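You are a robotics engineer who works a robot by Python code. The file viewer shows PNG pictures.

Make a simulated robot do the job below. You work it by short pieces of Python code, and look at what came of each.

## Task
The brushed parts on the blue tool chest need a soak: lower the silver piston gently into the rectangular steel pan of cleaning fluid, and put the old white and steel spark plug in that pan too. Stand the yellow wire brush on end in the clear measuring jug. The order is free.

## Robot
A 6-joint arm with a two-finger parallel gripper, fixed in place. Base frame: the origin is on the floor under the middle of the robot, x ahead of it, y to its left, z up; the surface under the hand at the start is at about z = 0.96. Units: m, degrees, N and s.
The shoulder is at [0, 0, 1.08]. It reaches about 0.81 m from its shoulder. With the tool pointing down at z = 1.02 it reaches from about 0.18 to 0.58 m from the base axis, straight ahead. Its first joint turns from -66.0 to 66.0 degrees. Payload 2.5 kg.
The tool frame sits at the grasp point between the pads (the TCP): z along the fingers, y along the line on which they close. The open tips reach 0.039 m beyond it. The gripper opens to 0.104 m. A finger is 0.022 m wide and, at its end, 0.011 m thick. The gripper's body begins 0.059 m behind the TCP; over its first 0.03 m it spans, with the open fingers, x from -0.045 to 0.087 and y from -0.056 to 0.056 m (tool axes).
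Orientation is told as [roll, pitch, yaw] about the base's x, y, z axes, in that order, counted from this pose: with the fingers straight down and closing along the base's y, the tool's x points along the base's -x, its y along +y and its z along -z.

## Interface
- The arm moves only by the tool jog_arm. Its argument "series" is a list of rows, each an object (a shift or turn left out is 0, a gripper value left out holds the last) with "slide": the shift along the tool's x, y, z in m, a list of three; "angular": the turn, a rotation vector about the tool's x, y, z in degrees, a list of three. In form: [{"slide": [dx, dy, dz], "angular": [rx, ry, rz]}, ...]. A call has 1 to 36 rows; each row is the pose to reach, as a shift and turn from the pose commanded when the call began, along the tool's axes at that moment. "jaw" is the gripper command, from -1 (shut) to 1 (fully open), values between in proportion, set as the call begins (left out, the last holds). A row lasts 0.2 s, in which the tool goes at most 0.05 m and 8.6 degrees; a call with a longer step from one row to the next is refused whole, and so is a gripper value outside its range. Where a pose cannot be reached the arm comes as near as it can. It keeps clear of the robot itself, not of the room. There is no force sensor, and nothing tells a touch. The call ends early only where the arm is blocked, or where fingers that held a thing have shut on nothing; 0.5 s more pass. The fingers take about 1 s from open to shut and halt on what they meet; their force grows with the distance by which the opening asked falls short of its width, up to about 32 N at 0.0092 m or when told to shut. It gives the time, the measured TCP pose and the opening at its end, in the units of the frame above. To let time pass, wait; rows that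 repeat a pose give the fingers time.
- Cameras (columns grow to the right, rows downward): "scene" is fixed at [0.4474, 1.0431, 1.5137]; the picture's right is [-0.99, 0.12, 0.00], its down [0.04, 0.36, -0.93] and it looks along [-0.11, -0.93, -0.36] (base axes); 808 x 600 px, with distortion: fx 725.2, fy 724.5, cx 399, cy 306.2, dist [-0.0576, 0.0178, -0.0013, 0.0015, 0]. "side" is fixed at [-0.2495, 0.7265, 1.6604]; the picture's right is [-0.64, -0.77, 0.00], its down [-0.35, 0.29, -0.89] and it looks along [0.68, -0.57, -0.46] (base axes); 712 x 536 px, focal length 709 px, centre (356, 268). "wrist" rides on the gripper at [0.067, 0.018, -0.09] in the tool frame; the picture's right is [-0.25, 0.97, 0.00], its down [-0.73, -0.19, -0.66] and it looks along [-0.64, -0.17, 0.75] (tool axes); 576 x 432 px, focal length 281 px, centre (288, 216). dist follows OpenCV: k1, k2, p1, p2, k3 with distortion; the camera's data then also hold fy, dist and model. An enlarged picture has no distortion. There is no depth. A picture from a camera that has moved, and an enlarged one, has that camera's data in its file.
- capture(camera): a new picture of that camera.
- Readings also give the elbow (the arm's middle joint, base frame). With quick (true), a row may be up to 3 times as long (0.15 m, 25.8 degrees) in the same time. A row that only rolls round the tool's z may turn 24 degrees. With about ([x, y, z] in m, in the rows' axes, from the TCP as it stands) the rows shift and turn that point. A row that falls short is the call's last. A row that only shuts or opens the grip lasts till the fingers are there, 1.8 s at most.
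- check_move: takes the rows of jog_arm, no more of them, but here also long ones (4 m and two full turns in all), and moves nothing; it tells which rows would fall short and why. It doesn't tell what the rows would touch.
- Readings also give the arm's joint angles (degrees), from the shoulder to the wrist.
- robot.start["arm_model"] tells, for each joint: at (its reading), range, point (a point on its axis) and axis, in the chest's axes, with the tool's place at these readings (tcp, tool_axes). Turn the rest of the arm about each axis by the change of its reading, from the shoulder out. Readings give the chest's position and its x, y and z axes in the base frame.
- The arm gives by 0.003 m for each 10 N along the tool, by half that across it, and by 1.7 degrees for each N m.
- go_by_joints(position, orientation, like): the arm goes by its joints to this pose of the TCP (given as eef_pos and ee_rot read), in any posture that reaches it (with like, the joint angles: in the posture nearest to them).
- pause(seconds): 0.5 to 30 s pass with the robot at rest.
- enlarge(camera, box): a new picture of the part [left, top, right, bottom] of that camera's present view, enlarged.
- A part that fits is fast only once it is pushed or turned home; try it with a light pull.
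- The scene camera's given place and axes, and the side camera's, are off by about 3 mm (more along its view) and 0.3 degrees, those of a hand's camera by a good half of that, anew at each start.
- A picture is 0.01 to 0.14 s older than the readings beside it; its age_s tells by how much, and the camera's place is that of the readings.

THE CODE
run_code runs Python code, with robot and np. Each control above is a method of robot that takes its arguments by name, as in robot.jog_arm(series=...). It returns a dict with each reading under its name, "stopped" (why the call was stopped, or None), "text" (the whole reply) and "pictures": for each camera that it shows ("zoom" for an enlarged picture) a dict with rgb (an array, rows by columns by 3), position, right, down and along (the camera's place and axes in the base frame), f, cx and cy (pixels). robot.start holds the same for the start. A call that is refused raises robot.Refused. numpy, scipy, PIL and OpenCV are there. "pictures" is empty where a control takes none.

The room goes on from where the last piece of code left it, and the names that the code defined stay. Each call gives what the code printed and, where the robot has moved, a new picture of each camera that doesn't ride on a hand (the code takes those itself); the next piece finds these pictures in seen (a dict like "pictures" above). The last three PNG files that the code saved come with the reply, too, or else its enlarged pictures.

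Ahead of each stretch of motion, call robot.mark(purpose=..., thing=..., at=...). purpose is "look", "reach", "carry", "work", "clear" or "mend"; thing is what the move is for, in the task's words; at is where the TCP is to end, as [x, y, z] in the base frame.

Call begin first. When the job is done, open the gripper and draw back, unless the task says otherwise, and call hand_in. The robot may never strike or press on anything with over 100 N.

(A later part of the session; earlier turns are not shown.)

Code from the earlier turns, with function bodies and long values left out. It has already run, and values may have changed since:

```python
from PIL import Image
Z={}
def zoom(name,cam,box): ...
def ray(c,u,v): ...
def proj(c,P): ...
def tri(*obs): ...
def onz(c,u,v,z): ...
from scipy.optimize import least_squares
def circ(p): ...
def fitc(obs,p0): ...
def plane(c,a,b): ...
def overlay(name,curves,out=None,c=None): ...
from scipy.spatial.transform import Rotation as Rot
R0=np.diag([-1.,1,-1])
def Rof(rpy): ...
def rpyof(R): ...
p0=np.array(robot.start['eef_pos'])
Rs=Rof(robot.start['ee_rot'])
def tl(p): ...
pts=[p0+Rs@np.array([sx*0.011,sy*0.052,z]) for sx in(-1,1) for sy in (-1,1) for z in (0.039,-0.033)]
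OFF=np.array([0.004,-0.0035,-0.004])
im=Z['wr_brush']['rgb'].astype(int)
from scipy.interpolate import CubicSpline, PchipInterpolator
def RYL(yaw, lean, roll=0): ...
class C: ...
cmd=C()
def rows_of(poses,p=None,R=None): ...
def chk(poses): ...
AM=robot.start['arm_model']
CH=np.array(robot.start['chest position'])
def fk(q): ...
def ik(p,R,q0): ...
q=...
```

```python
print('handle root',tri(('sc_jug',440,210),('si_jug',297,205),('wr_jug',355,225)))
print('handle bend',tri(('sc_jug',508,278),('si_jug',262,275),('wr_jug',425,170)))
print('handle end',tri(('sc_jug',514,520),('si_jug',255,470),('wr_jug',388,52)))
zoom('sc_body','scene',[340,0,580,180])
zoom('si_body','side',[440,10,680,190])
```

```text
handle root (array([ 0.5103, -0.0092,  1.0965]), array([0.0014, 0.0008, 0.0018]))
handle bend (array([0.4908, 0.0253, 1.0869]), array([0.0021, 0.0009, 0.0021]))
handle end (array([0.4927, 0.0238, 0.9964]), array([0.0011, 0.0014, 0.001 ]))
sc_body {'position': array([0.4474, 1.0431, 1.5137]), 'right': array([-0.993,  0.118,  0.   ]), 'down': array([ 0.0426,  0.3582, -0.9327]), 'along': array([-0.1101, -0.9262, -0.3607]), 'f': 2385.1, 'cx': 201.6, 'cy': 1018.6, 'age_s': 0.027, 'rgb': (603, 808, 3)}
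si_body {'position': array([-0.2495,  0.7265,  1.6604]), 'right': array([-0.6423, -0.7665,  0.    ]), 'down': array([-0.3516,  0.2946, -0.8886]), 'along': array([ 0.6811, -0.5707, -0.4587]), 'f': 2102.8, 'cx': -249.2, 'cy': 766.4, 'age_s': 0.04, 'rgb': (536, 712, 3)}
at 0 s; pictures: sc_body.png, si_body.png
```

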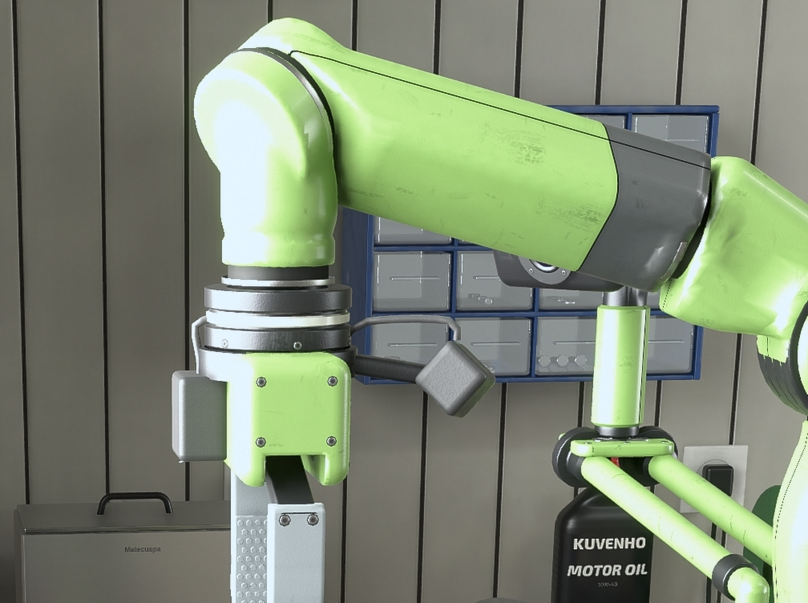

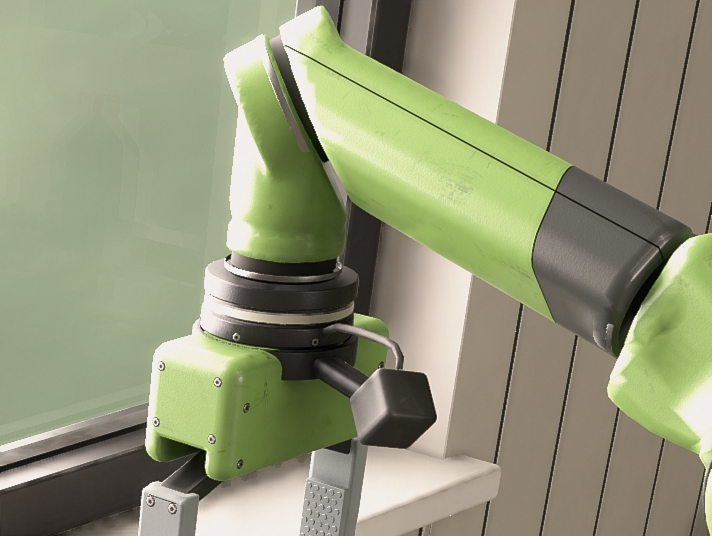

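```python
rimobs={'sc_jug':[(203,148),(225,172),(280,188),(350,192),(450,179),(520,155),(550,122),(520,92),(450,76)],
 'si_jug':[(195,122),(215,155),(270,181),(340,190),(410,184),(465,160),(484,130),(465,98)]}
a,e=fitc(rimobs,[0.53,-0.05,1.11,0.055]);print(a,a[:3]+OFF,e)
JC=np.array([0.5365,-0.0585]);JZ=1.106
t_=np.linspace(0,2*np.pi,90)
jug=np.concatenate([np.stack([JC[0]+r*np.cos(t_),JC[1]+r*np.sin(t_),z+0*t_],1) for z,r in zip(np.linspace(.962,JZ,30),np.linspace(.049,.0585,30))])
hl=np.concatenate([np.linspace([.513,-.012,1.094],[.494,.023,1.088],10),np.linspace([.494,.023,1.088],[.495,.021,.99],20)])
hand=np.concatenate([hl+0.011*np.array(d) for d in [(1,0,0),(-1,0,0),(0,1,0),(0,-1,0),(0,0,1),(-.7,0,.7),(-.7,.7,0)]])
PANC=np.array([[0.3695,0.3245],[0.623,0.312],[0.635,0.497],[0.3785,0.510]])
pan=np.concatenate([np.c_[np.linspace(PANC[i],PANC[(i+1)%4],70),np.full(70,z)] for i in range(4) for z in np.linspace(.962,1.041,16)])
sill=np.array([[x,y,z] for x,z in [(.612,1.06),(.612,1.075),(.612,1.09),(.64,1.09),(.67,1.09),(.7,1.09),(.7,1.13),(.72,1.2),(.72,1.3)] for y in np.arange(-.3,.7,.005)])
def boxd(P,lo,hi): return np.linalg.norm(np.maximum(np.maximum(np.array(lo)-P,P-np.array(hi)),0),axis=1).min()
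def clear(p,R,g,pts):
    P=(pts-p)@R
    d={'fing':min(boxd(P,[-.012,g/2,-.058],[.012,g/2+.018,.039]),boxd(P,[-.012,-g/2-.018,-.058],[.012,-g/2,.039])),
       'body':min(boxd(P,[-.023,-.056,-.125],[.023,.056,-.059]),boxd(P,[-.045,-.035,-.112],[-.02,.035,-.068]),boxd(P,[-.036,-.036,-.26],[.036,.036,-.11])),
       'cam':np.linalg.norm(P-[.077,.021,-.102],axis=1).min()-.023}
    return d
def ease(n):
    t=np.arange(1,n+1)/n; return 0.5-0.5*np.cos(np.pi*t)
def path(keys,n,w=0.003):
    # keys: rows of x,y,z,yaw,lean,roll ; smooth curve through them
    K=np.array(keys,float); d=np.sqrt((np.diff(K[:,:3],axis=0)**2).sum(1)+(w**2*np.diff(K[:,3:],axis=0)**2).sum(1))
    s=np.r_[0,np.cumsum(d)]; f=PchipInterpolator(s/s[-1],K)
    return [(k[:3],RYL(*k[3:])) for k in f(ease(n))]
def report(poses,g,q0,start=None,extra=None,obst=None):
    q=q0; pp,RR=start or (cmd.p,cmd.R)
    obst=np.concatenate([jug,hand,pan,sill]) if obst is None else obst
    for p,R in poses:
        q,e=ik(p,R,q); c=clear(p,R,g,obst)
        print(p.round(3),'step %.3f %.1f'%(np.linalg.norm(p-pp),np.degrees(Rot.from_matrix(RR.T@R).magnitude())),q[[0,1,3,4,5,6]].round(0),'e%.3f'%e,{k:round(float(v),3) for k,v in c.items()},extra(p,R) if extra else '')
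        pp,RR=p,R
    return q
LG=-13
Rg=RYL(0,LG); tipg=np.array([0.390,0.0168,0.9655]); pg=tipg-0.039*Rg[:,2]; print(pg)
pre=pg+np.array([0.0,0,0.06])
P1=path([[*p0,0,0,0],[0.365,0.005,1.19,0,-5,0],[*pre,0,LG,0]],11)
q=report(P1,0.06,AM['at']); report([(pg,Rg)],0.035,q,P1[-1]); chk(P1);
```

```text
[ 0.534  -0.0546  1.1099  0.0586] [ 0.538  -0.0581  1.1059] 0.000805511642872053
[0.3988 0.0168 1.0035]
[ 0.296 -0.02   1.291] step 0.006 0.2 [  4.   2.  74. -48. 131. -52.] e0.000 {'fing': 0.225, 'body': 0.288, 'cam': 0.368} 
[ 0.306 -0.016  1.28 ] step 0.016 0.5 [  3.   4.  75. -46. 128. -49.] e0.000 {'fing': 0.209, 'body': 0.272, 'cam': 0.353} 
[ 0.322 -0.01   1.261] step 0.025 0.8 [  2.   6.  76. -43. 124. -45.] e0.000 {'fing': 0.185, 'body': 0.247, 'cam': 0.329} 
[ 0.341 -0.004  1.236] step 0.032 1.2 [  1.  10.  77. -40. 118. -41.] e0.000 {'fing': 0.156, 'body': 0.215, 'cam': 0.299} 
[0.358 0.003 1.205] step 0.035 1.5 [ -0.  13.  79. -37. 113. -37.] e0.000 {'fing': 0.126, 'body': 0.179, 'cam': 0.266} 
[0.372 0.007 1.173] step 0.036 1.8 [ -1.  17.  81. -34. 107. -33.] e0.000 {'fing': 0.103, 'body': 0.142, 'cam': 0.235} 
[0.383 0.011 1.139] step 0.035 2.0 [ -2.  21.  82. -32. 103. -31.] e0.000 {'fing': 0.088, 'body': 0.106, 'cam': 0.204} 
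[0.391 0.014 1.109] step 0.032 2.0 [ -2.  24.  83. -30.  99. -29.] e0.000 {'fing': 0.076, 'body': 0.073, 'cam': 0.177} 
[0.396 0.016 1.085] step 0.025 1.6 [ -2.  27.  84. -29.  97. -27.] e0.000 {'fing': 0.067, 'body': 0.049, 'cam': 0.157} 
[0.398 0.017 1.069] step 0.016 1.1 [ -2.  29.  84. -28.  95. -27.] e0.000 {'fing': 0.061, 'body': 0.036, 'cam': 0.145} 
[0.399 0.017 1.064] step 0.006 0.4 [ -2.  30.  84. -28.  94. -26.] e0.000 {'fing': 0.059, 'body': 0.033, 'cam': 0.141} 
[0.399 0.017 1.004] step 0.060 0.0 [ -2.  34.  90. -23.  81. -21.] e0.000 {'fing': 0.061, 'body': 0.018, 'cam': 0.118} 
every row is in reach
at 0 s; pictures: scene, side
```

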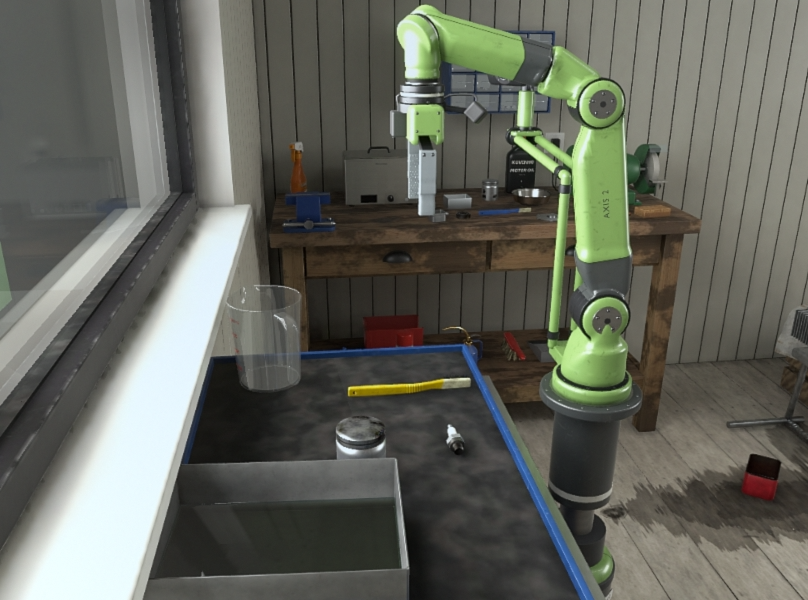

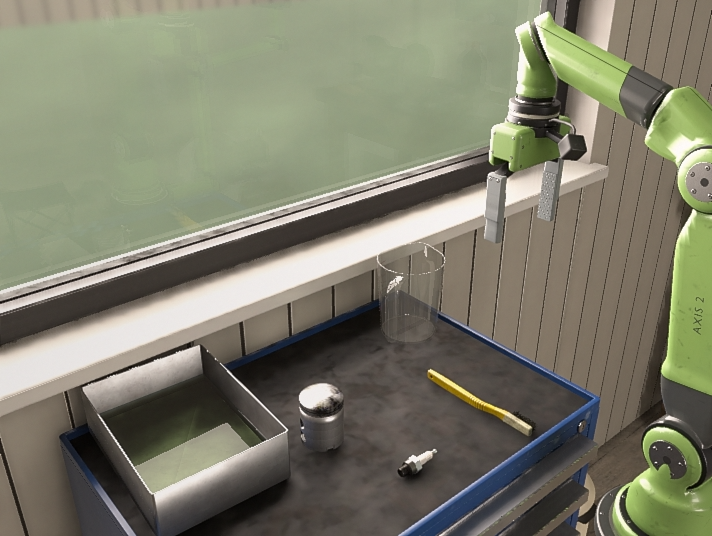

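```python
bx=np.linspace(0.211,0.412,60); by=np.interp(bx,[0.211,0.265,0.276,0.298,0.312,0.412],[0.0075,0.008,0.0095,0.015,0.0168,0.0168])
brush=np.concatenate([np.c_[bx,by+dy,np.full(60,z)] for dy in(-.005,.005) for z in(.960,.976)]+[np.c_[np.linspace(.211,.256,10),np.full(10,-.018),np.full(10,z)] for z in(.960,.976)])
BT=(brush-pg)@Rg; FT=Rg.T@(np.array([.211,.0075,.968])-pg)
from scipy.spatial import cKDTree
JT=cKDTree(np.concatenate([jug,hand]))
def bex(p,R):
    B=BT@R.T+p; return 'brush-jug %.3f low %.3f foot %s'%(JT.query(B)[0].min(),B[:,2].min(),(p+R@FT).round(3))
def keyfoot(F,yaw,lean,roll=0):
    R=RYL(yaw,lean,roll); return [*(np.array(F)-R@FT),yaw,lean,roll]
for YW in (-25,):
    keys=[[*pg,0,LG,0],[pg[0]-.003,pg[1],pg[2]+.06,0,LG+5,0],[0.385,0.005,1.2,-6,22,0],keyfoot([0.42,-0.035,1.14],-16,55),keyfoot([0.52,-0.056,1.135],YW,62)]
    print(np.array(keys))
    P2=path(keys,22,w=0.004)
    q2=report(P2,0.01,[-2,34,0,90,-23,81,-21],(pg,Rg),bex)
    keys=[keys[-1],keyfoot([0.53,-0.058,1.05],YW,61),keyfoot([0.534,-0.06,0.968],YW,57)]
    P3=path(keys,9); report(P3,0.01,q2,P2[-1],bex)
```

```text
[[  0.3988   0.0168   1.0035   0.     -13.       0.    ]
 [  0.3958   0.0168   1.0635   0.      -8.       0.    ]
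 [  0.385    0.005    1.2     -6.      22.       0.    ]
 [  0.4585  -0.0364   1.3274 -16.      55.       0.    ]
 [  0.5369  -0.0536   1.3256 -25.      62.       0.    ]]
[0.399 0.017 1.006] step 0.003 0.2 [ -2.  34.  90. -23.  81. -21.] e0.000 {'fing': 0.06, 'body': 0.019, 'cam': 0.119} brush-jug 0.073 low 0.962 foot [0.211 0.008 0.97 ]
[0.398 0.017 1.015] step 0.008 0.5 [ -2.  33.  90. -23.  82. -22.] e0.000 {'fing': 0.061, 'body': 0.022, 'cam': 0.122} brush-jug 0.072 low 0.969 foot [0.211 0.008 0.977]
[0.398 0.017 1.028] step 0.013 0.9 [ -2.  31.  90. -24.  83. -22.] e0.000 {'fing': 0.062, 'body': 0.027, 'cam': 0.129} brush-jug 0.072 low 0.979 foot [0.211 0.008 0.987]
[0.397 0.017 1.046] step 0.018 1.5 [ -2.  29.  90. -24.  85. -22.] e0.000 {'fing': 0.066, 'body': 0.034, 'cam': 0.139} brush-jug 0.072 low 0.992 foot [0.211 0.008 1.   ]
[0.396 0.017 1.066] step 0.021 2.2 [ -2.  26.  90. -25.  86. -23.] e0.000 {'fing': 0.072, 'body': 0.043, 'cam': 0.152} brush-jug 0.071 low 1.006 foot [0.212 0.008 1.013]
[0.394 0.016 1.089] step 0.023 3.4 [ -2.  22.  90. -24.  85. -22.] e0.000 {'fing': 0.077, 'body': 0.064, 'cam': 0.168} brush-jug 0.070 low 1.018 foot [0.214 0.008 1.025]
[0.392 0.015 1.113] step 0.025 4.8 [ -2.  18.  92. -24.  83. -21.] e0.000 {'fing': 0.079, 'body': 0.09, 'cam': 0.187} brush-jug 0.069 low 1.027 foot [0.217 0.009 1.035]
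[0.389 0.013 1.139] step 0.026 6.0 [ -2.  13.  94. -23.  80. -18.] e0.000 {'fing': 0.079, 'body': 0.121, 'cam': 0.206} brush-jug 0.069 low 1.036 foot [0.223 0.01  1.043]
[0.387 0.01  1.165] step 0.026 6.8 [ -2.   8.  96. -23.  75. -15.] e0.000 {'fing': 0.083, 'body': 0.149, 'cam': 0.225} brush-jug 0.078 low 1.043 foot [0.233 0.011 1.05 ]
[0.385 0.006 1.191] step 0.026 7.0 [ -2.   3.  97. -23.  71. -11.] e0.000 {'fing': 0.093, 'body': 0.177, 'cam': 0.241} brush-jug 0.091 low 1.053 foot [0.246 0.01  1.059]
[0.387 0.002 1.219] step 0.028 6.7 [ -3.  -1.  97. -23.  67.  -7.] e0.000 {'fing': 0.109, 'body': 0.204, 'cam': 0.254} brush-jug 0.109 low 1.066 foot [0.264 0.008 1.072]
[ 0.395 -0.005  1.25 ] step 0.033 7.1 [ -2.  -3.  96. -25.  64.  -4.] e0.000 {'fing': 0.131, 'body': 0.229, 'cam': 0.262} brush-jug 0.123 low 1.084 foot [0.29  0.002 1.09 ]
[ 0.408 -0.013  1.281] step 0.034 7.0 [ -2.  -4.  93. -26.  60.  -0.] e0.000 {'fing': 0.15, 'body': 0.244, 'cam': 0.265} brush-jug 0.123 low 1.104 foot [ 0.323 -0.007  1.109]
[ 0.424 -0.022  1.306] step 0.031 6.4 [ -2.  -3.  91. -28.  56.   4.] e0.000 {'fing': 0.169, 'body': 0.253, 'cam': 0.263} brush-jug 0.110 low 1.122 foot [ 0.358 -0.017  1.126]
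[ 0.441 -0.029  1.322] step 0.025 5.4 [ -2.  -2.  89. -31.  52.   9.] e0.000 {'fing': 0.183, 'body': 0.256, 'cam': 0.255} brush-jug 0.087 low 1.134 foot [ 0.39  -0.027  1.137]
[ 0.458 -0.036  1.327] step 0.019 4.2 [ -2.  -0.  88. -35.  48.  16.] e0.000 {'fing': 0.189, 'body': 0.251, 'cam': 0.242} brush-jug 0.063 low 1.137 foot [ 0.418 -0.035  1.14 ]
[ 0.475 -0.041  1.327] step 0.018 3.4 [ -2.   2.  87. -40.  45.  22.] e0.000 {'fing': 0.191, 'body': 0.243, 'cam': 0.227} brush-jug 0.041 low 1.136 foot [ 0.444 -0.041  1.139]
[ 0.495 -0.046  1.327] step 0.020 2.9 [ -3.   5.  85. -45.  44.  28.] e0.000 {'fing': 0.181, 'body': 0.236, 'cam': 0.213} brush-jug 0.029 low 1.135 foot [ 0.47  -0.046  1.137]
[ 0.512 -0.049  1.327] step 0.018 2.4 [ -3.   8.  82. -49.  44.  33.] e0.000 {'fing': 0.163, 'body': 0.232, 'cam': 0.202} brush-jug 0.029 low 1.134 foot [ 0.491 -0.051  1.137]
[ 0.526 -0.052  1.326] step 0.014 1.7 [ -4.  11.  79. -52.  45.  35.] e0.000 {'fing': 0.149, 'body': 0.222, 'cam': 0.195} brush-jug 0.033 low 1.134 foot [ 0.507 -0.054  1.136]
[ 0.534 -0.053  1.326] step 0.008 1.0 [ -4.  12.  77. -53.  46.  37.] e0.000 {'fing': 0.141, 'body': 0.213, 'cam': 0.19} brush-jug 0.036 low 1.133 foot [ 0.517 -0.055  1.135]
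[ 0.537 -0.054  1.326] step 0.003 0.3 [ -4.  13.  77. -54.  46.  37.] e0.000 {'fing': 0.138, 'body': 0.21, 'cam': 0.189} brush-jug 0.037 low 1.133 foot [ 0.52  -0.056  1.135]
[ 0.538 -0.054  1.32 ] step 0.005 0.0 [ -4.  13.  78. -54.  45.  39.] e0.000 {'fing': 0.137, 'body': 0.208, 'cam': 0.184} brush-jug 0.033 low 1.128 foot [ 0.521 -0.056  1.13 ]
[ 0.54  -0.054  1.305] step 0.015 0.1 [ -4.  13.  81. -56.  42.  43.] e0.000 {'fing': 0.134, 'body': 0.201, 'cam': 0.17} brush-jug 0.025 low 1.113 foot [ 0.523 -0.056  1.115]
[ 0.543 -0.055  1.283] step 0.023 0.2 [ -3.  14.  84. -60.  39.  49.] e0.000 {'fing': 0.133, 'body': 0.184, 'cam': 0.148} brush-jug 0.024 low 1.090 foot [ 0.525 -0.057  1.092]
[ 0.547 -0.056  1.255] step 0.028 0.4 [ -3.  15.  88. -64.  35.  56.] e0.000 {'fing': 0.12, 'body': 0.157, 'cam': 0.122} brush-jug 0.024 low 1.062 foot [ 0.528 -0.058  1.065]
[ 0.552 -0.058  1.226] step 0.030 0.6 [ -3.  17.  91. -69.  32.  65.] e0.000 {'fing': 0.09, 'body': 0.129, 'cam': 0.095} brush-jug 0.024 low 1.033 foot [ 0.531 -0.058  1.035]
[ 0.558 -0.06   1.198] step 0.028 1.1 [ -2.  19.  93. -73.  30.  71.] e0.000 {'fing': 0.062, 'body': 0.102, 'cam': 0.071} brush-jug 0.019 low 1.006 foot [ 0.533 -0.059  1.008]
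[ 0.562 -0.062  1.176] step 0.023 1.2 [ -2.  21.  94. -76.  28.  75.] e0.000 {'fing': 0.039, 'body': 0.082, 'cam': 0.052} brush-jug 0.010 low 0.984 foot [ 0.534 -0.06   0.987]
[ 0.565 -0.064  1.162] step 0.015 0.9 [ -1.  23.  94. -77.  27.  77.] e0.000 {'fing': 0.024, 'body': 0.068, 'cam': 0.041} brush-jug 0.003 low 0.970 foot [ 0.534 -0.06   0.973]
[ 0.566 -0.065  1.157] step 0.005 0.3 [ -1.  23.  95. -77.  27.  77.] e0.000 {'fing': 0.019, 'body': 0.063, 'cam': 0.037} brush-jug 0.001 low 0.965 foot [ 0.534 -0.06   0.968]
at 0 s; pictures: none, as the robot has not moved
```

```python
def jw(g): return float(np.clip(2*g/0.104-1,-1,1))
last=None
def go(poses,jaw=None):
    global last
    kw={} if jaw is None else {'jaw':jaw}
    r=robot.jog_arm(series=rows_of(poses),**kw); last=r
    cmd.p,cmd.R=np.array(poses[-1][0],float),poses[-1][1]
    print(r['text']); print('stopped',r['stopped'],'cmd',cmd.p,rpyof(cmd.R),'err',np.array(r['eef_pos'])-cmd.p)
    return r
def wrist(name):
    c=robot.capture(camera='wrist')['pictures']['wrist']; Z[name]=c
    Image.fromarray(c['rgb']).resize((1152,864),Image.LANCZOS).save(name+'.png'); return c
def zoomat(name,cam,P,hw):
    c=robot.capture(camera=cam)['pictures'][cam]; u,v=proj(c,np.array(P))[0]; H,W=c['rgb'].shape[:2]; hh=hw*H/W
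    u=np.clip(u,hw,W-hw);v=np.clip(v,hh,H-hh)
    z=robot.enlarge(camera=cam,box=[int(u-hw),int(v-hh),int(u+hw),int(v+hh)])['pictures']['zoom'];Z[name]=z
    Image.fromarray(z['rgb']).save(name+'.png');return z
robot.mark(purpose='reach',thing='yellow wire brush',at=pg.tolist())
go(P1,jw(0.04))
wrist('w1')
zoomat('sc1','scene',[0.41,0.017,1.02],80);zoomat('si1','side',[0.41,0.017,1.02],75);
```

```text
clock: 2.8
eef_pos: [0.3968, 0.017, 1.0649]
ee_rot: [0.1, 12.6, 0.0]
finger_gap: 0.0397
joint angles: [-2.2, 29.4, 0.0, 84.9, -27.4, 93.6, -26.1]
elbow: [0.1863, 0.0077, 1.3559]
joints allow a turn about the tool's z of: [190.0, -140.0]
chest position: [0.0003, 0.0002, 1.0797]
chest axes: [[1.0, 0.0, 0.0], [0.0, 1.0, 0.0], [0.0, 0.0, 1.0]]
stopped None cmd [0.3988 0.0168 1.0635] [ 0. 13.  0.] err [-0.002   0.0002  0.0014]
at 3 s; pictures: scene, side, w1.png, sc1.png, si1.png
```

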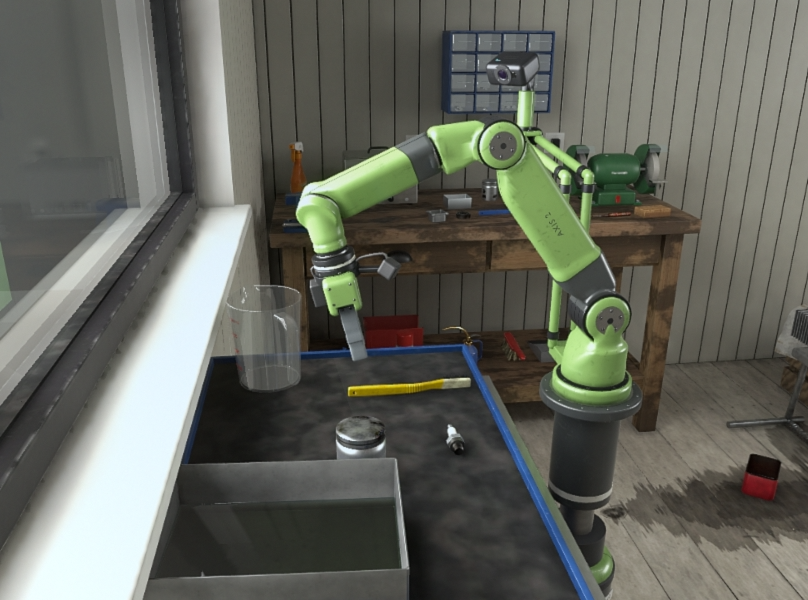

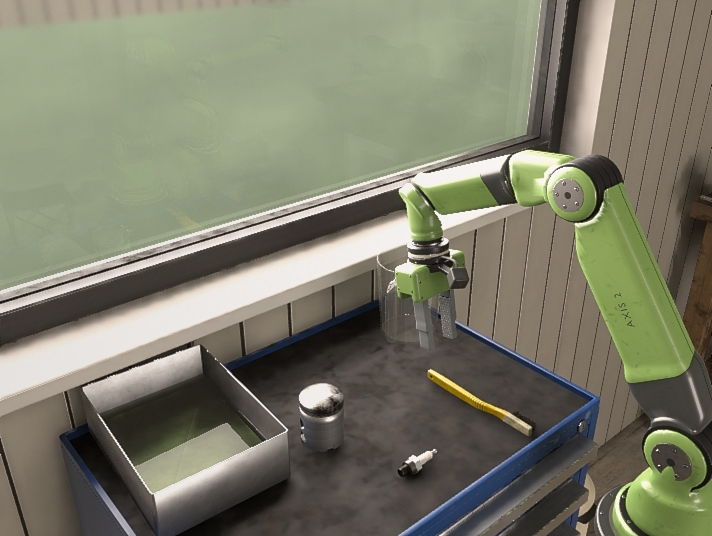

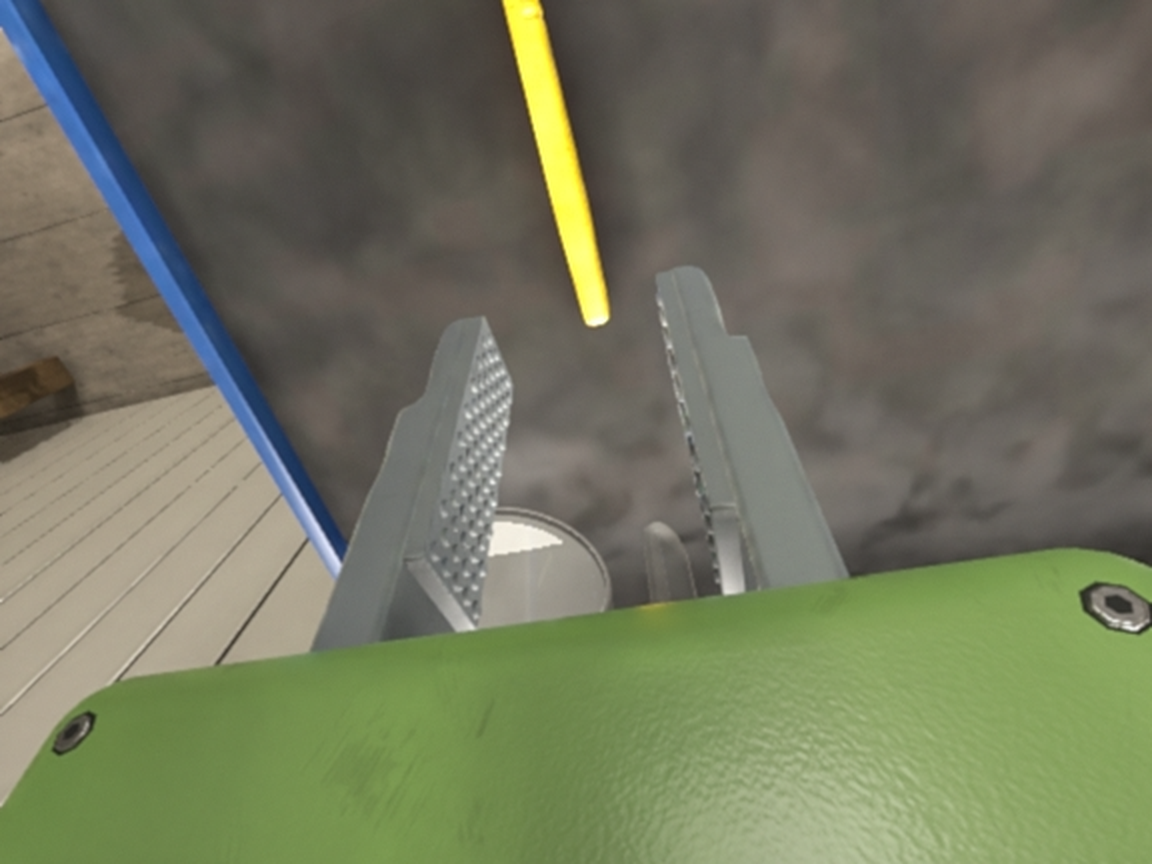

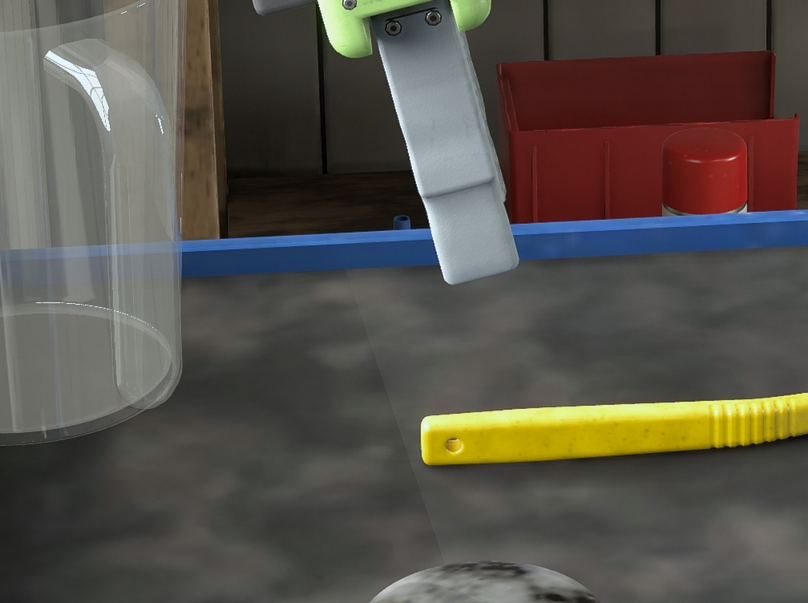

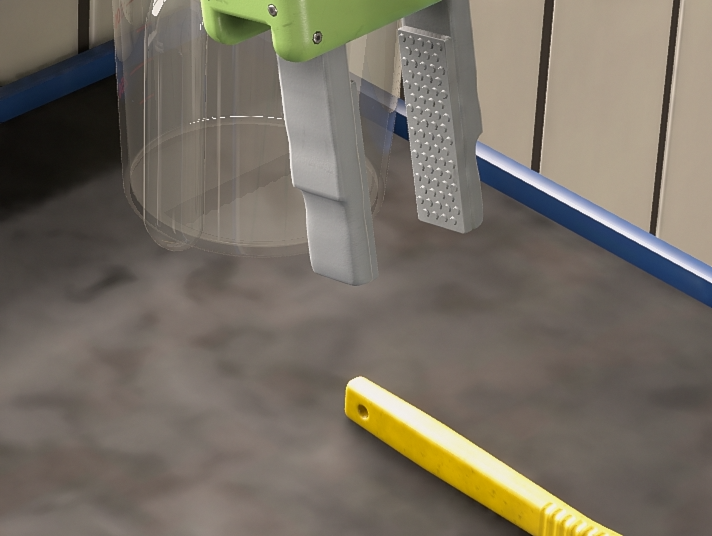

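```python
def meas(): return np.array(last['eef_pos']),Rof(last['ee_rot'])
pm,Rm=meas()
def ontool_y(c,u,v,y):
    o,d=ray(Z[c],u,v); o=Rm.T@(o+(OFF if c[0]=='s' else 0)-pm); d=Rm.T@d; return o+d*(y-o[1])/d[1]
print('side pad tip corners',ontool_y('si1',418,220,-.0205),ontool_y('si1',464,234,-.0205),'top',ontool_y('si1',398,28,-.0205))
print('scene outer tip',ontool_y('sc1',482,277,.029))
print('wrist tip',ontool_y('w1',485/2,316/2,-.0205),ontool_y('w1',513/2,385/2,-.0205))
print('handle end',tri(('w1',597/2,324/2),('wr_brush',325,385)))
im=Z['w1']['rgb'].astype(int)
for v in range(5,165,20):
    m=np.where((im[v,:,0]>200)&(im[v,:,1]>150)&(np.arange(576)>200)&(np.arange(576)<400))[0]
    if len(m): print(v,onz('w1',m.min(),v,0.975),onz('w1',m.max()+1,v,0.975))
for u,v in [(450,465),(550,461),(650,455)]:
    o,d=ray(Z['sc1'],u,v);o=o+OFF; print('brush bottom',o+d*(0.021-o[1])/d[1])
```

```text
side pad tip corners [-0.0127 -0.0205  0.0278] [ 0.0086 -0.0205  0.0277] top [-0.0121 -0.0205 -0.0422]
scene outer tip [-0.0013  0.029   0.0262]
wrist tip [ 0.006  -0.0205  0.032 ] [-0.0151 -0.0205  0.0316]
handle end (array([0.4111, 0.0167, 0.9754]), array([0.0006, 0.0006]))
5 [0.3173 0.0132 0.975 ] [0.3198 0.0229 0.975 ]
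25 [0.3268 0.0132 0.975 ] [0.3293 0.0226 0.975 ]
45 [0.3369 0.0131 0.975 ] [0.3394 0.0228 0.975 ]
65 [0.3474 0.0125 0.975 ] [0.3501 0.0231 0.975 ]
85 [0.3587 0.0124 0.975 ] [0.3613 0.0227 0.975 ]
105 [0.3708 0.0123 0.975 ] [0.3734 0.0229 0.975 ]
125 [0.3837 0.0129 0.975 ] [0.3861 0.0226 0.975 ]
145 [0.3974 0.0128 0.975 ] [0.3998 0.0228 0.975 ]
brush bottom [0.4022 0.021  0.9626]
brush bottom [0.3707 0.021  0.9621]
brush bottom [0.339  0.021  0.9622]
at 3 s; pictures: none, as the robot has not moved
```

```python
pm,Rm=p0,Rs
print('open wrist tip',ontool_y('wr_grip',107,146,-.0528),ontool_y('wr_grip',137,197,-.0528),ontool_y('wr_grip',439,64,.0528),ontool_y('wr_grip',440,131,.0528))
print('open wrist top',ontool_y('wr_grip',20,312,-.0528),ontool_y('wr_grip',72,363,-.0528),ontool_y('wr_grip',552,214,.0528))
print('open side',ontool_y('si_grip',422,360,-.0528),ontool_y('si_grip',490,384,-.0528))
pm,Rm=meas()
print('now wrist tip',ontool_y('w1',485/2,316/2,-.0205),ontool_y('w1',513/2,385/2,-.0205),ontool_y('w1',655/2,275/2,.0205))
print('now wrist top',ontool_y('w1',426/2,555/2,-.0205),ontool_y('w1',476/2,626/2,-.0205))
print('wrist cam in tool now',Rm.T@(Z['w1']['position']-pm),'start',Rs.T@(Z['wr_grip']['position']-p0))
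zoomat('sc1b','scene',[0.40,0.017,1.09],80);zoomat('si1b','side',[0.40,0.017,1.09],75);
```

```text
open wrist tip [ 0.0076 -0.0528  0.0397] [-0.0146 -0.0528  0.0404] [0.0092 0.0528 0.0369] [-0.0125  0.0528  0.0366]
open wrist top [ 0.0074 -0.0528 -0.0295] [-0.0134 -0.0528 -0.0291] [ 0.0091  0.0528 -0.0311]
open side [-0.0114 -0.0528  0.0386] [ 0.0104 -0.0528  0.0382]
now wrist tip [ 0.006  -0.0205  0.032 ] [-0.0151 -0.0205  0.0316] [0.0212 0.0205 0.0017]
now wrist top [ 0.0065 -0.0205 -0.0391] [-0.0137 -0.0205 -0.0393]
wrist cam in tool now [ 0.0669  0.0181 -0.0898] start [ 0.0677  0.0182 -0.0911]
at 3 s; pictures: sc1b.png, si1b.png
```

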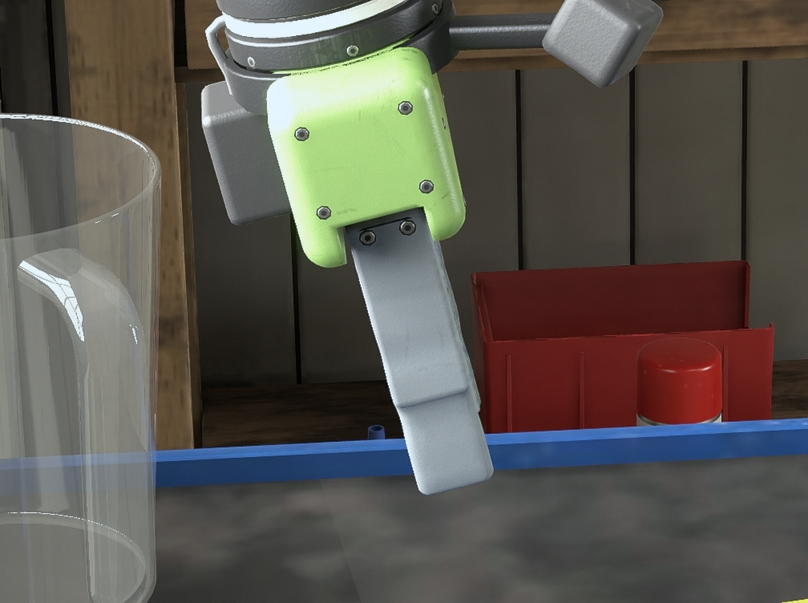

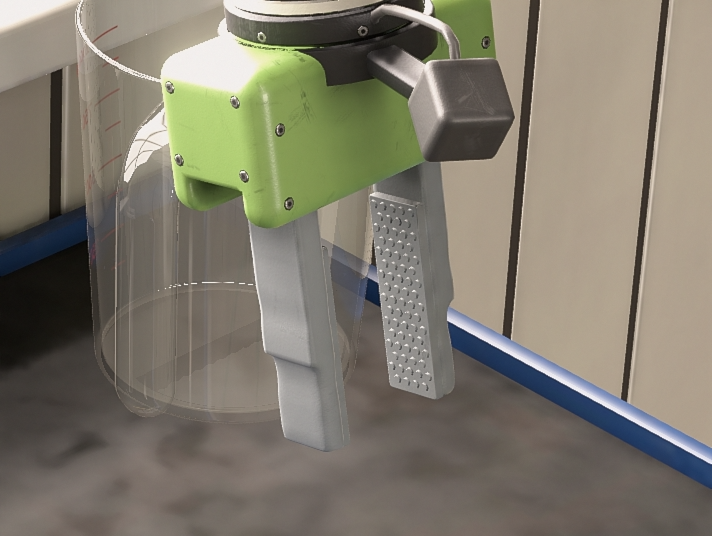

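```python
for o in [(('sc1b',324,213),('si1b',179,160)),(('sc1b',426,187),('si1b',244,176))]:
    p,e=tri(*o); print(Rm.T@(p+OFF-pm),e)
for o in [(('sc_grip',356,39),('si_grip',182,10)),(('sc_grip',485,37),('si_grip',283,41))]:
    p,e=tri(*o); print('start',Rs.T@(p+OFF-p0),e)
z=robot.enlarge(camera='wrist',box=[200,110,400,260])['pictures']['zoom'];Z['w1z']=z;Image.fromarray(z['rgb']).resize((1152,864),Image.LANCZOS).save('w1z.png')
```

```text
[-0.0159  0.0565 -0.0794] [0.0003 0.0003]
[ 0.0138  0.0562 -0.0794] [0.0002 0.0002]
start [-0.0151  0.0562 -0.0798] [0. 0.]
start [ 0.0149  0.0559 -0.0797] [0. 0.]
at 3 s; pictures: w1z.png
```

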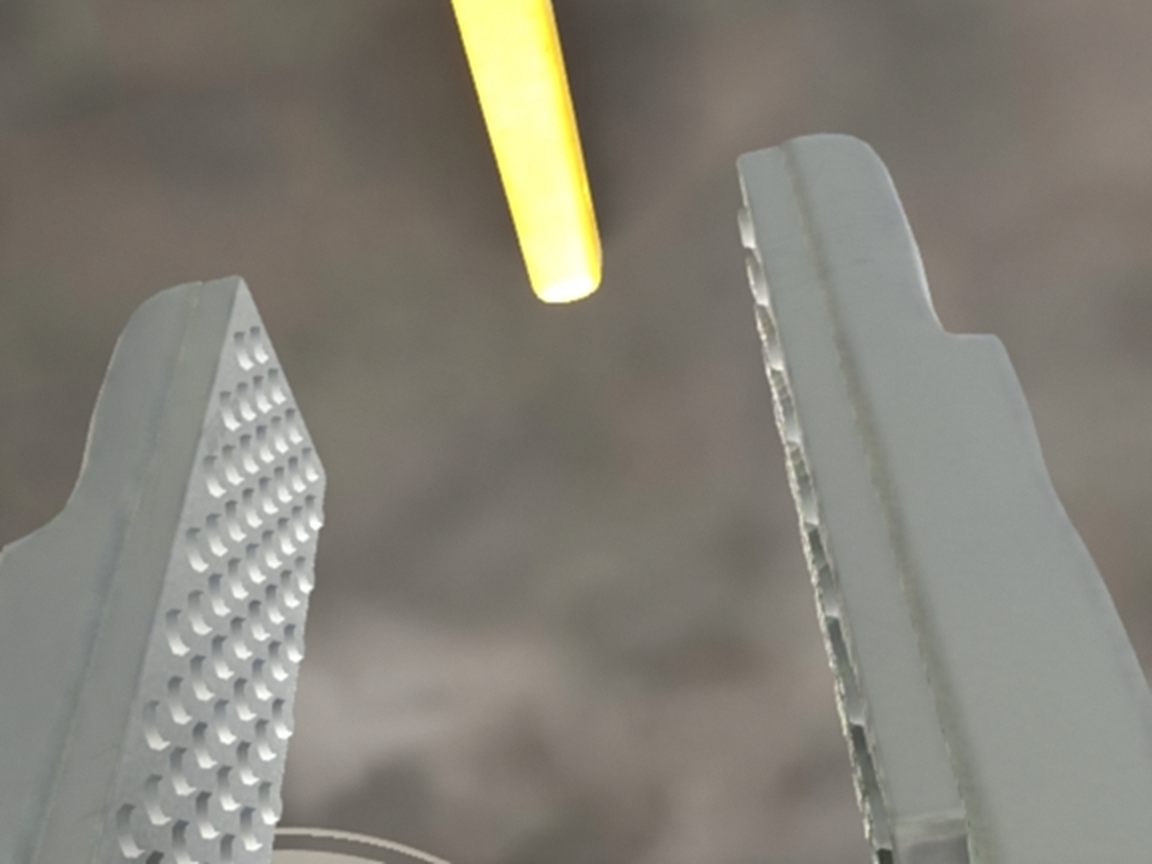

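```python
cmd.p=cmd.p+np.array([-0.0013,0,0.0012])
def tipz(g): return 0.0384-(0.104-g)*0.163
def clear(p,R,g,pts):
    P=(pts-p)@R; t=tipz(g)
    return {'fing':min(boxd(P,[-.012,g/2,-.058],[.012,g/2+.018,t]),boxd(P,[-.012,-g/2-.018,-.058],[.012,-g/2,t])),
       'body':min(boxd(P,[-.025,-.056,-.125],[.025,.056,-.059]),boxd(P,[-.045,-.035,-.112],[-.02,.035,-.068]),boxd(P,[-.036,-.036,-.26],[.036,.036,-.11])),
       'cam':np.linalg.norm(P-[.077,.021,-.102],axis=1).min()-.023}
tipg=np.array([0.392,0.0171,0.9648]); pg=tipg-tipz(0.02)*Rg[:,2]
print(pg,clear(pg,Rg,0.02,np.concatenate([jug,hand])))
robot.mark(purpose='reach',thing='yellow wire brush',at=pg.tolist())
go(path([[*cmd.p,0,LG,0],[*pg,0,LG,0]],6),jw(0.02))
wrist('w2')
zoomat('sc2','scene',[0.39,0.017,0.99],67);zoomat('si2','side',[0.39,0.017,0.99],60);
```

```text
[0.3976 0.0171 0.9889] {'fing': np.float64(0.06139388913573688), 'body': np.float64(0.016401167268545538), 'cam': np.float64(0.11646258032310589)}
clock: 4.5
eef_pos: [0.3985, 0.0174, 0.9891]
ee_rot: [0.2, 13.2, 0.0]
finger_gap: 0.0195
joint angles: [-2.1, 35.6, 0.0, 91.5, -21.3, 78.1, -20.3]
elbow: [0.2148, 0.008, 1.3325]
joints allow a turn about the tool's z of: [190.0, -150.0]
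chest position: [0.0003, 0.0002, 1.0797]
chest axes: [[1.0, 0.0, 0.0], [0.0, 1.0, 0.0], [0.0, 0.0, 1.0]]
stopped None cmd [0.3976 0.0171 0.9889] [ 0. 13.  0.] err [0.0009 0.0003 0.0002]
at 4 s; pictures: scene, side, w2.png, sc2.png, si2.png
```

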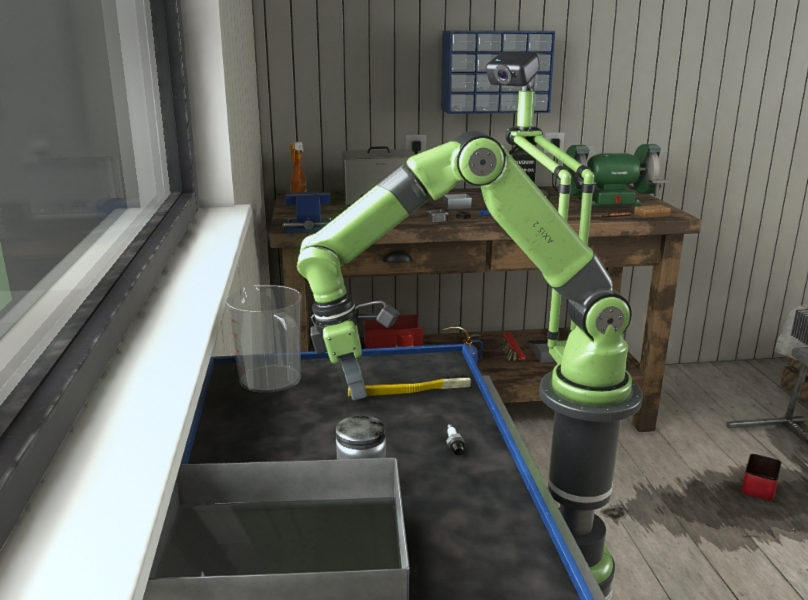

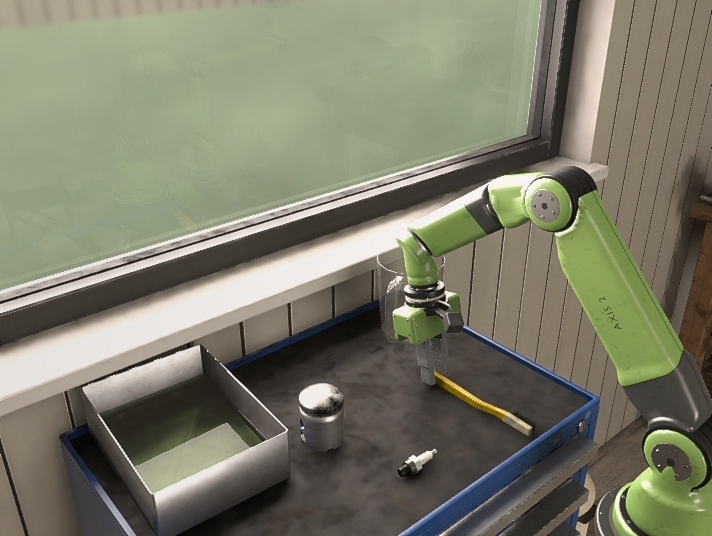

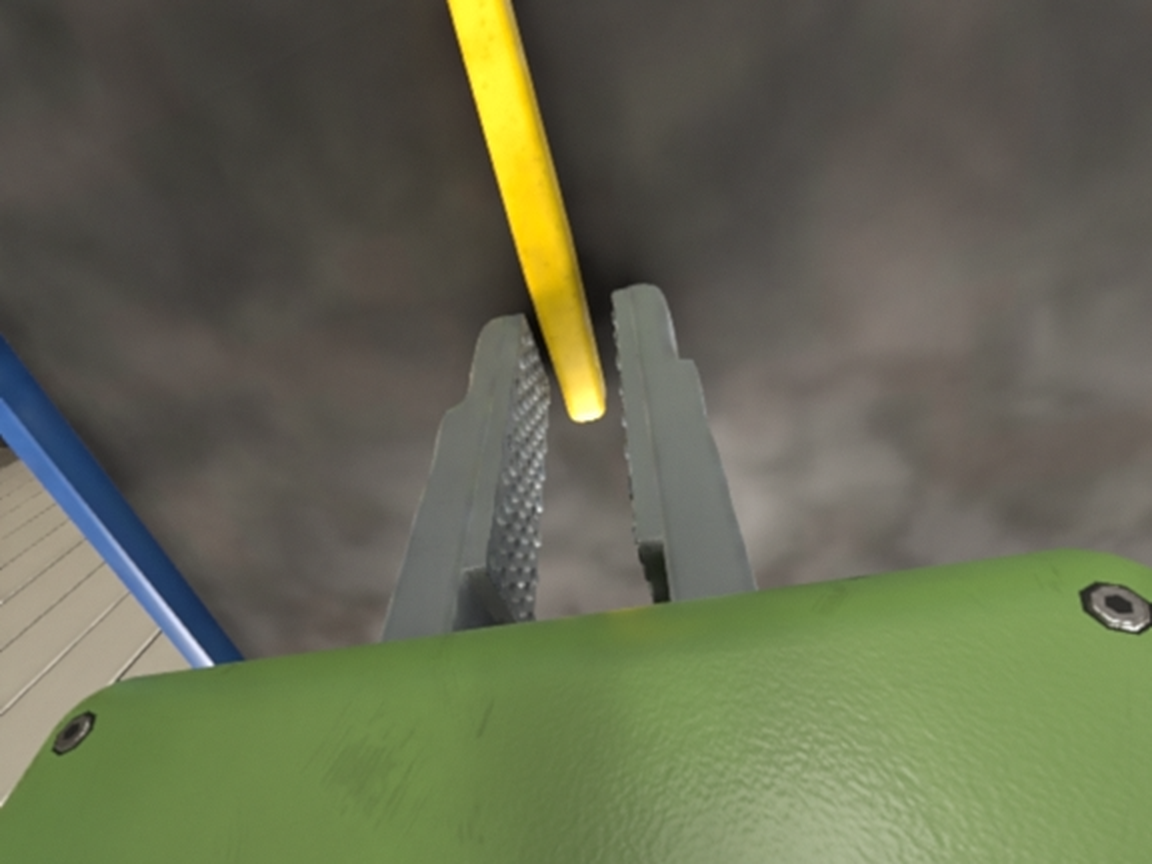

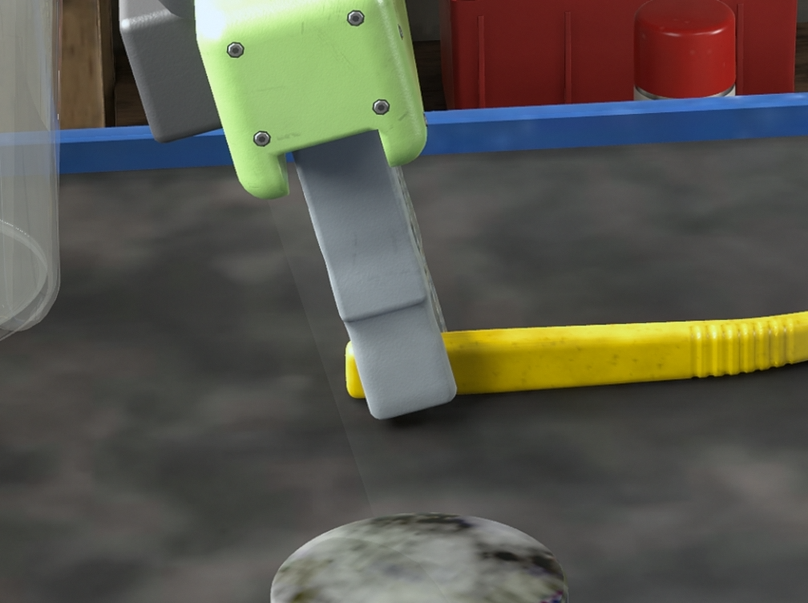

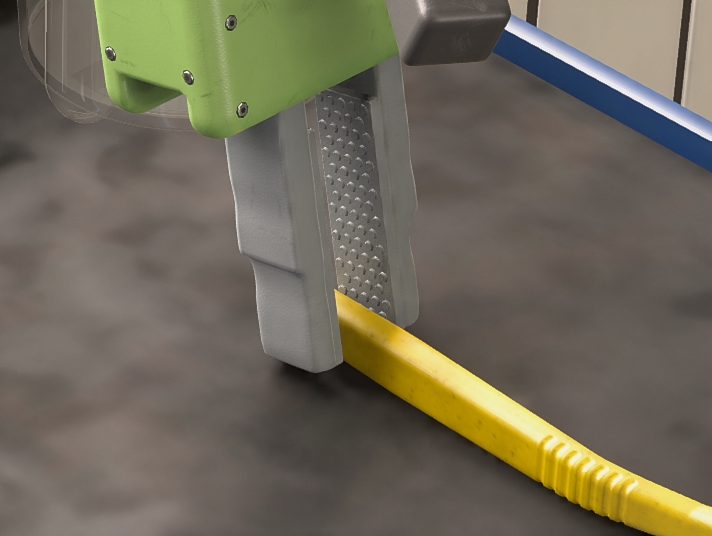

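```python
pm,Rm=meas(); print('tip',ontool_y('sc2',415,411,.019),ontool_y('si2',343,361,.0105))
go([(cmd.p,cmd.R)],-1)
zoomat('sc3','scene',[0.32,0.017,0.99],85);zoomat('si3','side',[0.32,0.017,0.99],75);
BT=(brush+[0,0,.0005]-pg)@Rg; FT=Rg.T@(np.array([.211,.0075,.9685])-pg)
YW=-25
keys=[[*pg,0,LG,0],[pg[0]-.003,pg[1],pg[2]+.06,0,LG+4,0],[0.395,0.003,1.2,-6,22,0],keyfoot([0.42,-0.035,1.14],-16,53),keyfoot([0.527,-0.055,1.135],YW,61)]
P2=path(keys,22,w=0.004)
q2=report(P2,0.01,last['joint angles'],None,bex); chk(P2);
```

```text
tip [-0.0008  0.019   0.0231] [0.0094 0.0105 0.0239]
clock: 5.2
eef_pos: [0.3983, 0.0183, 0.9904]
ee_rot: [0.1, 12.6, 0.0]
finger_gap: 0.0093
joint angles: [-2.2, 35.1, 0.0, 92.0, -21.1, 77.3, -20.0]
elbow: [0.2143, 0.0105, 1.333]
joints allow a turn about the tool's z of: [190.0, -150.0]
chest position: [0.0003, 0.0002, 1.0797]
chest axes: [[1.0, 0.0, 0.0], [0.0, 1.0, 0.0], [0.0, 0.0, 1.0]]
stopped None cmd [0.3976 0.0171 0.9889] [ 0. 13.  0.] err [0.0007 0.0012 0.0015]
[0.397 0.017 0.992] step 0.003 0.1 [ -2.  35.  92. -22.  78. -20.] e0.000 {'fing': 0.061, 'body': 0.017, 'cam': 0.117} brush-jug 0.073 low 0.963 foot [0.211 0.008 0.971]
[0.397 0.017 1.   ] step 0.009 0.4 [ -2.  34.  92. -22.  79. -20.] e0.000 {'fing': 0.062, 'body': 0.02, 'cam': 0.12} brush-jug 0.073 low 0.970 foot [0.21  0.007 0.978]
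[0.396 0.017 1.014] step 0.014 0.8 [ -2.  32.  92. -22.  81. -21.] e0.000 {'fing': 0.064, 'body': 0.025, 'cam': 0.126} brush-jug 0.073 low 0.982 foot [0.21  0.008 0.99 ]
[0.395 0.017 1.033] step 0.018 1.3 [ -2.  30.  91. -23.  82. -22.] e0.000 {'fing': 0.066, 'body': 0.032, 'cam': 0.134} brush-jug 0.073 low 0.996 foot [0.209 0.008 1.004]
[0.395 0.017 1.054] step 0.021 1.9 [ -2.  27.  91. -24.  84. -22.] e0.000 {'fing': 0.07, 'body': 0.039, 'cam': 0.146} brush-jug 0.072 low 1.011 foot [0.21  0.008 1.019]
[0.395 0.017 1.078] step 0.024 3.1 [ -2.  24.  91. -24.  84. -22.] e0.000 {'fing': 0.075, 'body': 0.054, 'cam': 0.16} brush-jug 0.071 low 1.025 foot [0.212 0.008 1.033]
[0.395 0.015 1.104] step 0.026 4.6 [ -2.  19.  91. -24.  83. -21.] e0.000 {'fing': 0.076, 'body': 0.079, 'cam': 0.178} brush-jug 0.068 low 1.036 foot [0.216 0.009 1.044]
[0.395 0.013 1.131] step 0.027 5.9 [ -2.  15.  92. -23.  80. -19.] e0.000 {'fing': 0.077, 'body': 0.109, 'cam': 0.197} brush-jug 0.069 low 1.046 foot [0.223 0.009 1.054]
[0.395 0.009 1.158] step 0.028 6.8 [ -2.  10.  94. -23.  76. -16.] e0.000 {'fing': 0.082, 'body': 0.137, 'cam': 0.214} brush-jug 0.080 low 1.055 foot [0.234 0.01  1.062]
[0.395 0.005 1.186] step 0.028 7.0 [ -2.   5.  95. -22.  72. -12.] e0.000 {'fing': 0.095, 'body': 0.166, 'cam': 0.231} brush-jug 0.094 low 1.064 foot [0.246 0.009 1.071]
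[0.396 0.001 1.213] step 0.028 6.6 [ -2.   2.  95. -23.  68.  -9.] e0.000 {'fing': 0.114, 'body': 0.193, 'cam': 0.244} brush-jug 0.113 low 1.076 foot [0.261 0.007 1.082]
[ 0.405 -0.007  1.244] step 0.033 6.9 [ -2.  -0.  94. -24.  65.  -5.] e0.000 {'fing': 0.136, 'body': 0.218, 'cam': 0.251} brush-jug 0.127 low 1.092 foot [0.287 0.001 1.098]
[ 0.421 -0.016  1.273] step 0.035 6.9 [ -1.  -1.  91. -25.  61.  -2.] e0.000 {'fing': 0.153, 'body': 0.231, 'cam': 0.253} brush-jug 0.126 low 1.110 foot [ 0.32  -0.008  1.115]
[ 0.44  -0.026  1.298] step 0.032 6.3 [ -1.   0.  88. -27.  57.   2.] e0.000 {'fing': 0.171, 'body': 0.239, 'cam': 0.249} brush-jug 0.111 low 1.125 foot [ 0.356 -0.018  1.13 ]
[ 0.46  -0.035  1.313] step 0.027 5.4 [ -1.   2.  85. -30.  53.   7.] e0.000 {'fing': 0.184, 'body': 0.241, 'cam': 0.24} brush-jug 0.087 low 1.135 foot [ 0.391 -0.027  1.139]
[ 0.478 -0.042  1.319] step 0.021 4.3 [ -1.   4.  84. -33.  49.  13.] e0.000 {'fing': 0.189, 'body': 0.237, 'cam': 0.227} brush-jug 0.060 low 1.137 foot [ 0.421 -0.035  1.14 ]
[ 0.498 -0.047  1.319] step 0.020 3.5 [ -1.   6.  83. -38.  46.  19.] e0.000 {'fing': 0.191, 'body': 0.23, 'cam': 0.212} brush-jug 0.037 low 1.135 foot [ 0.449 -0.041  1.138]
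[ 0.518 -0.052  1.32 ] step 0.021 3.0 [ -2.  10.  80. -42.  45.  25.] e0.000 {'fing': 0.171, 'body': 0.225, 'cam': 0.199} brush-jug 0.028 low 1.134 foot [ 0.475 -0.046  1.137]
[ 0.535 -0.055  1.32 ] step 0.018 2.4 [ -2.  13.  77. -46.  45.  29.] e0.000 {'fing': 0.153, 'body': 0.211, 'cam': 0.19} brush-jug 0.030 low 1.133 foot [ 0.497 -0.05   1.136]
[ 0.549 -0.058  1.32 ] step 0.014 1.7 [ -2.  15.  74. -49.  46.  32.] e0.000 {'fing': 0.139, 'body': 0.197, 'cam': 0.184} brush-jug 0.035 low 1.133 foot [ 0.514 -0.053  1.135]
[ 0.557 -0.059  1.32 ] step 0.008 1.0 [ -2.  17.  72. -50.  47.  33.] e0.000 {'fing': 0.131, 'body': 0.189, 'cam': 0.18} brush-jug 0.040 low 1.133 foot [ 0.524 -0.054  1.135]
[ 0.56 -0.06  1.32] step 0.003 0.3 [ -2.  18.  71. -51.  47.  33.] e0.000 {'fing': 0.128, 'body': 0.186, 'cam': 0.179} brush-jug 0.041 low 1.133 foot [ 0.527 -0.055  1.135]
every row is in reach
at 5 s; pictures: scene, side, sc3.png, si3.png
```

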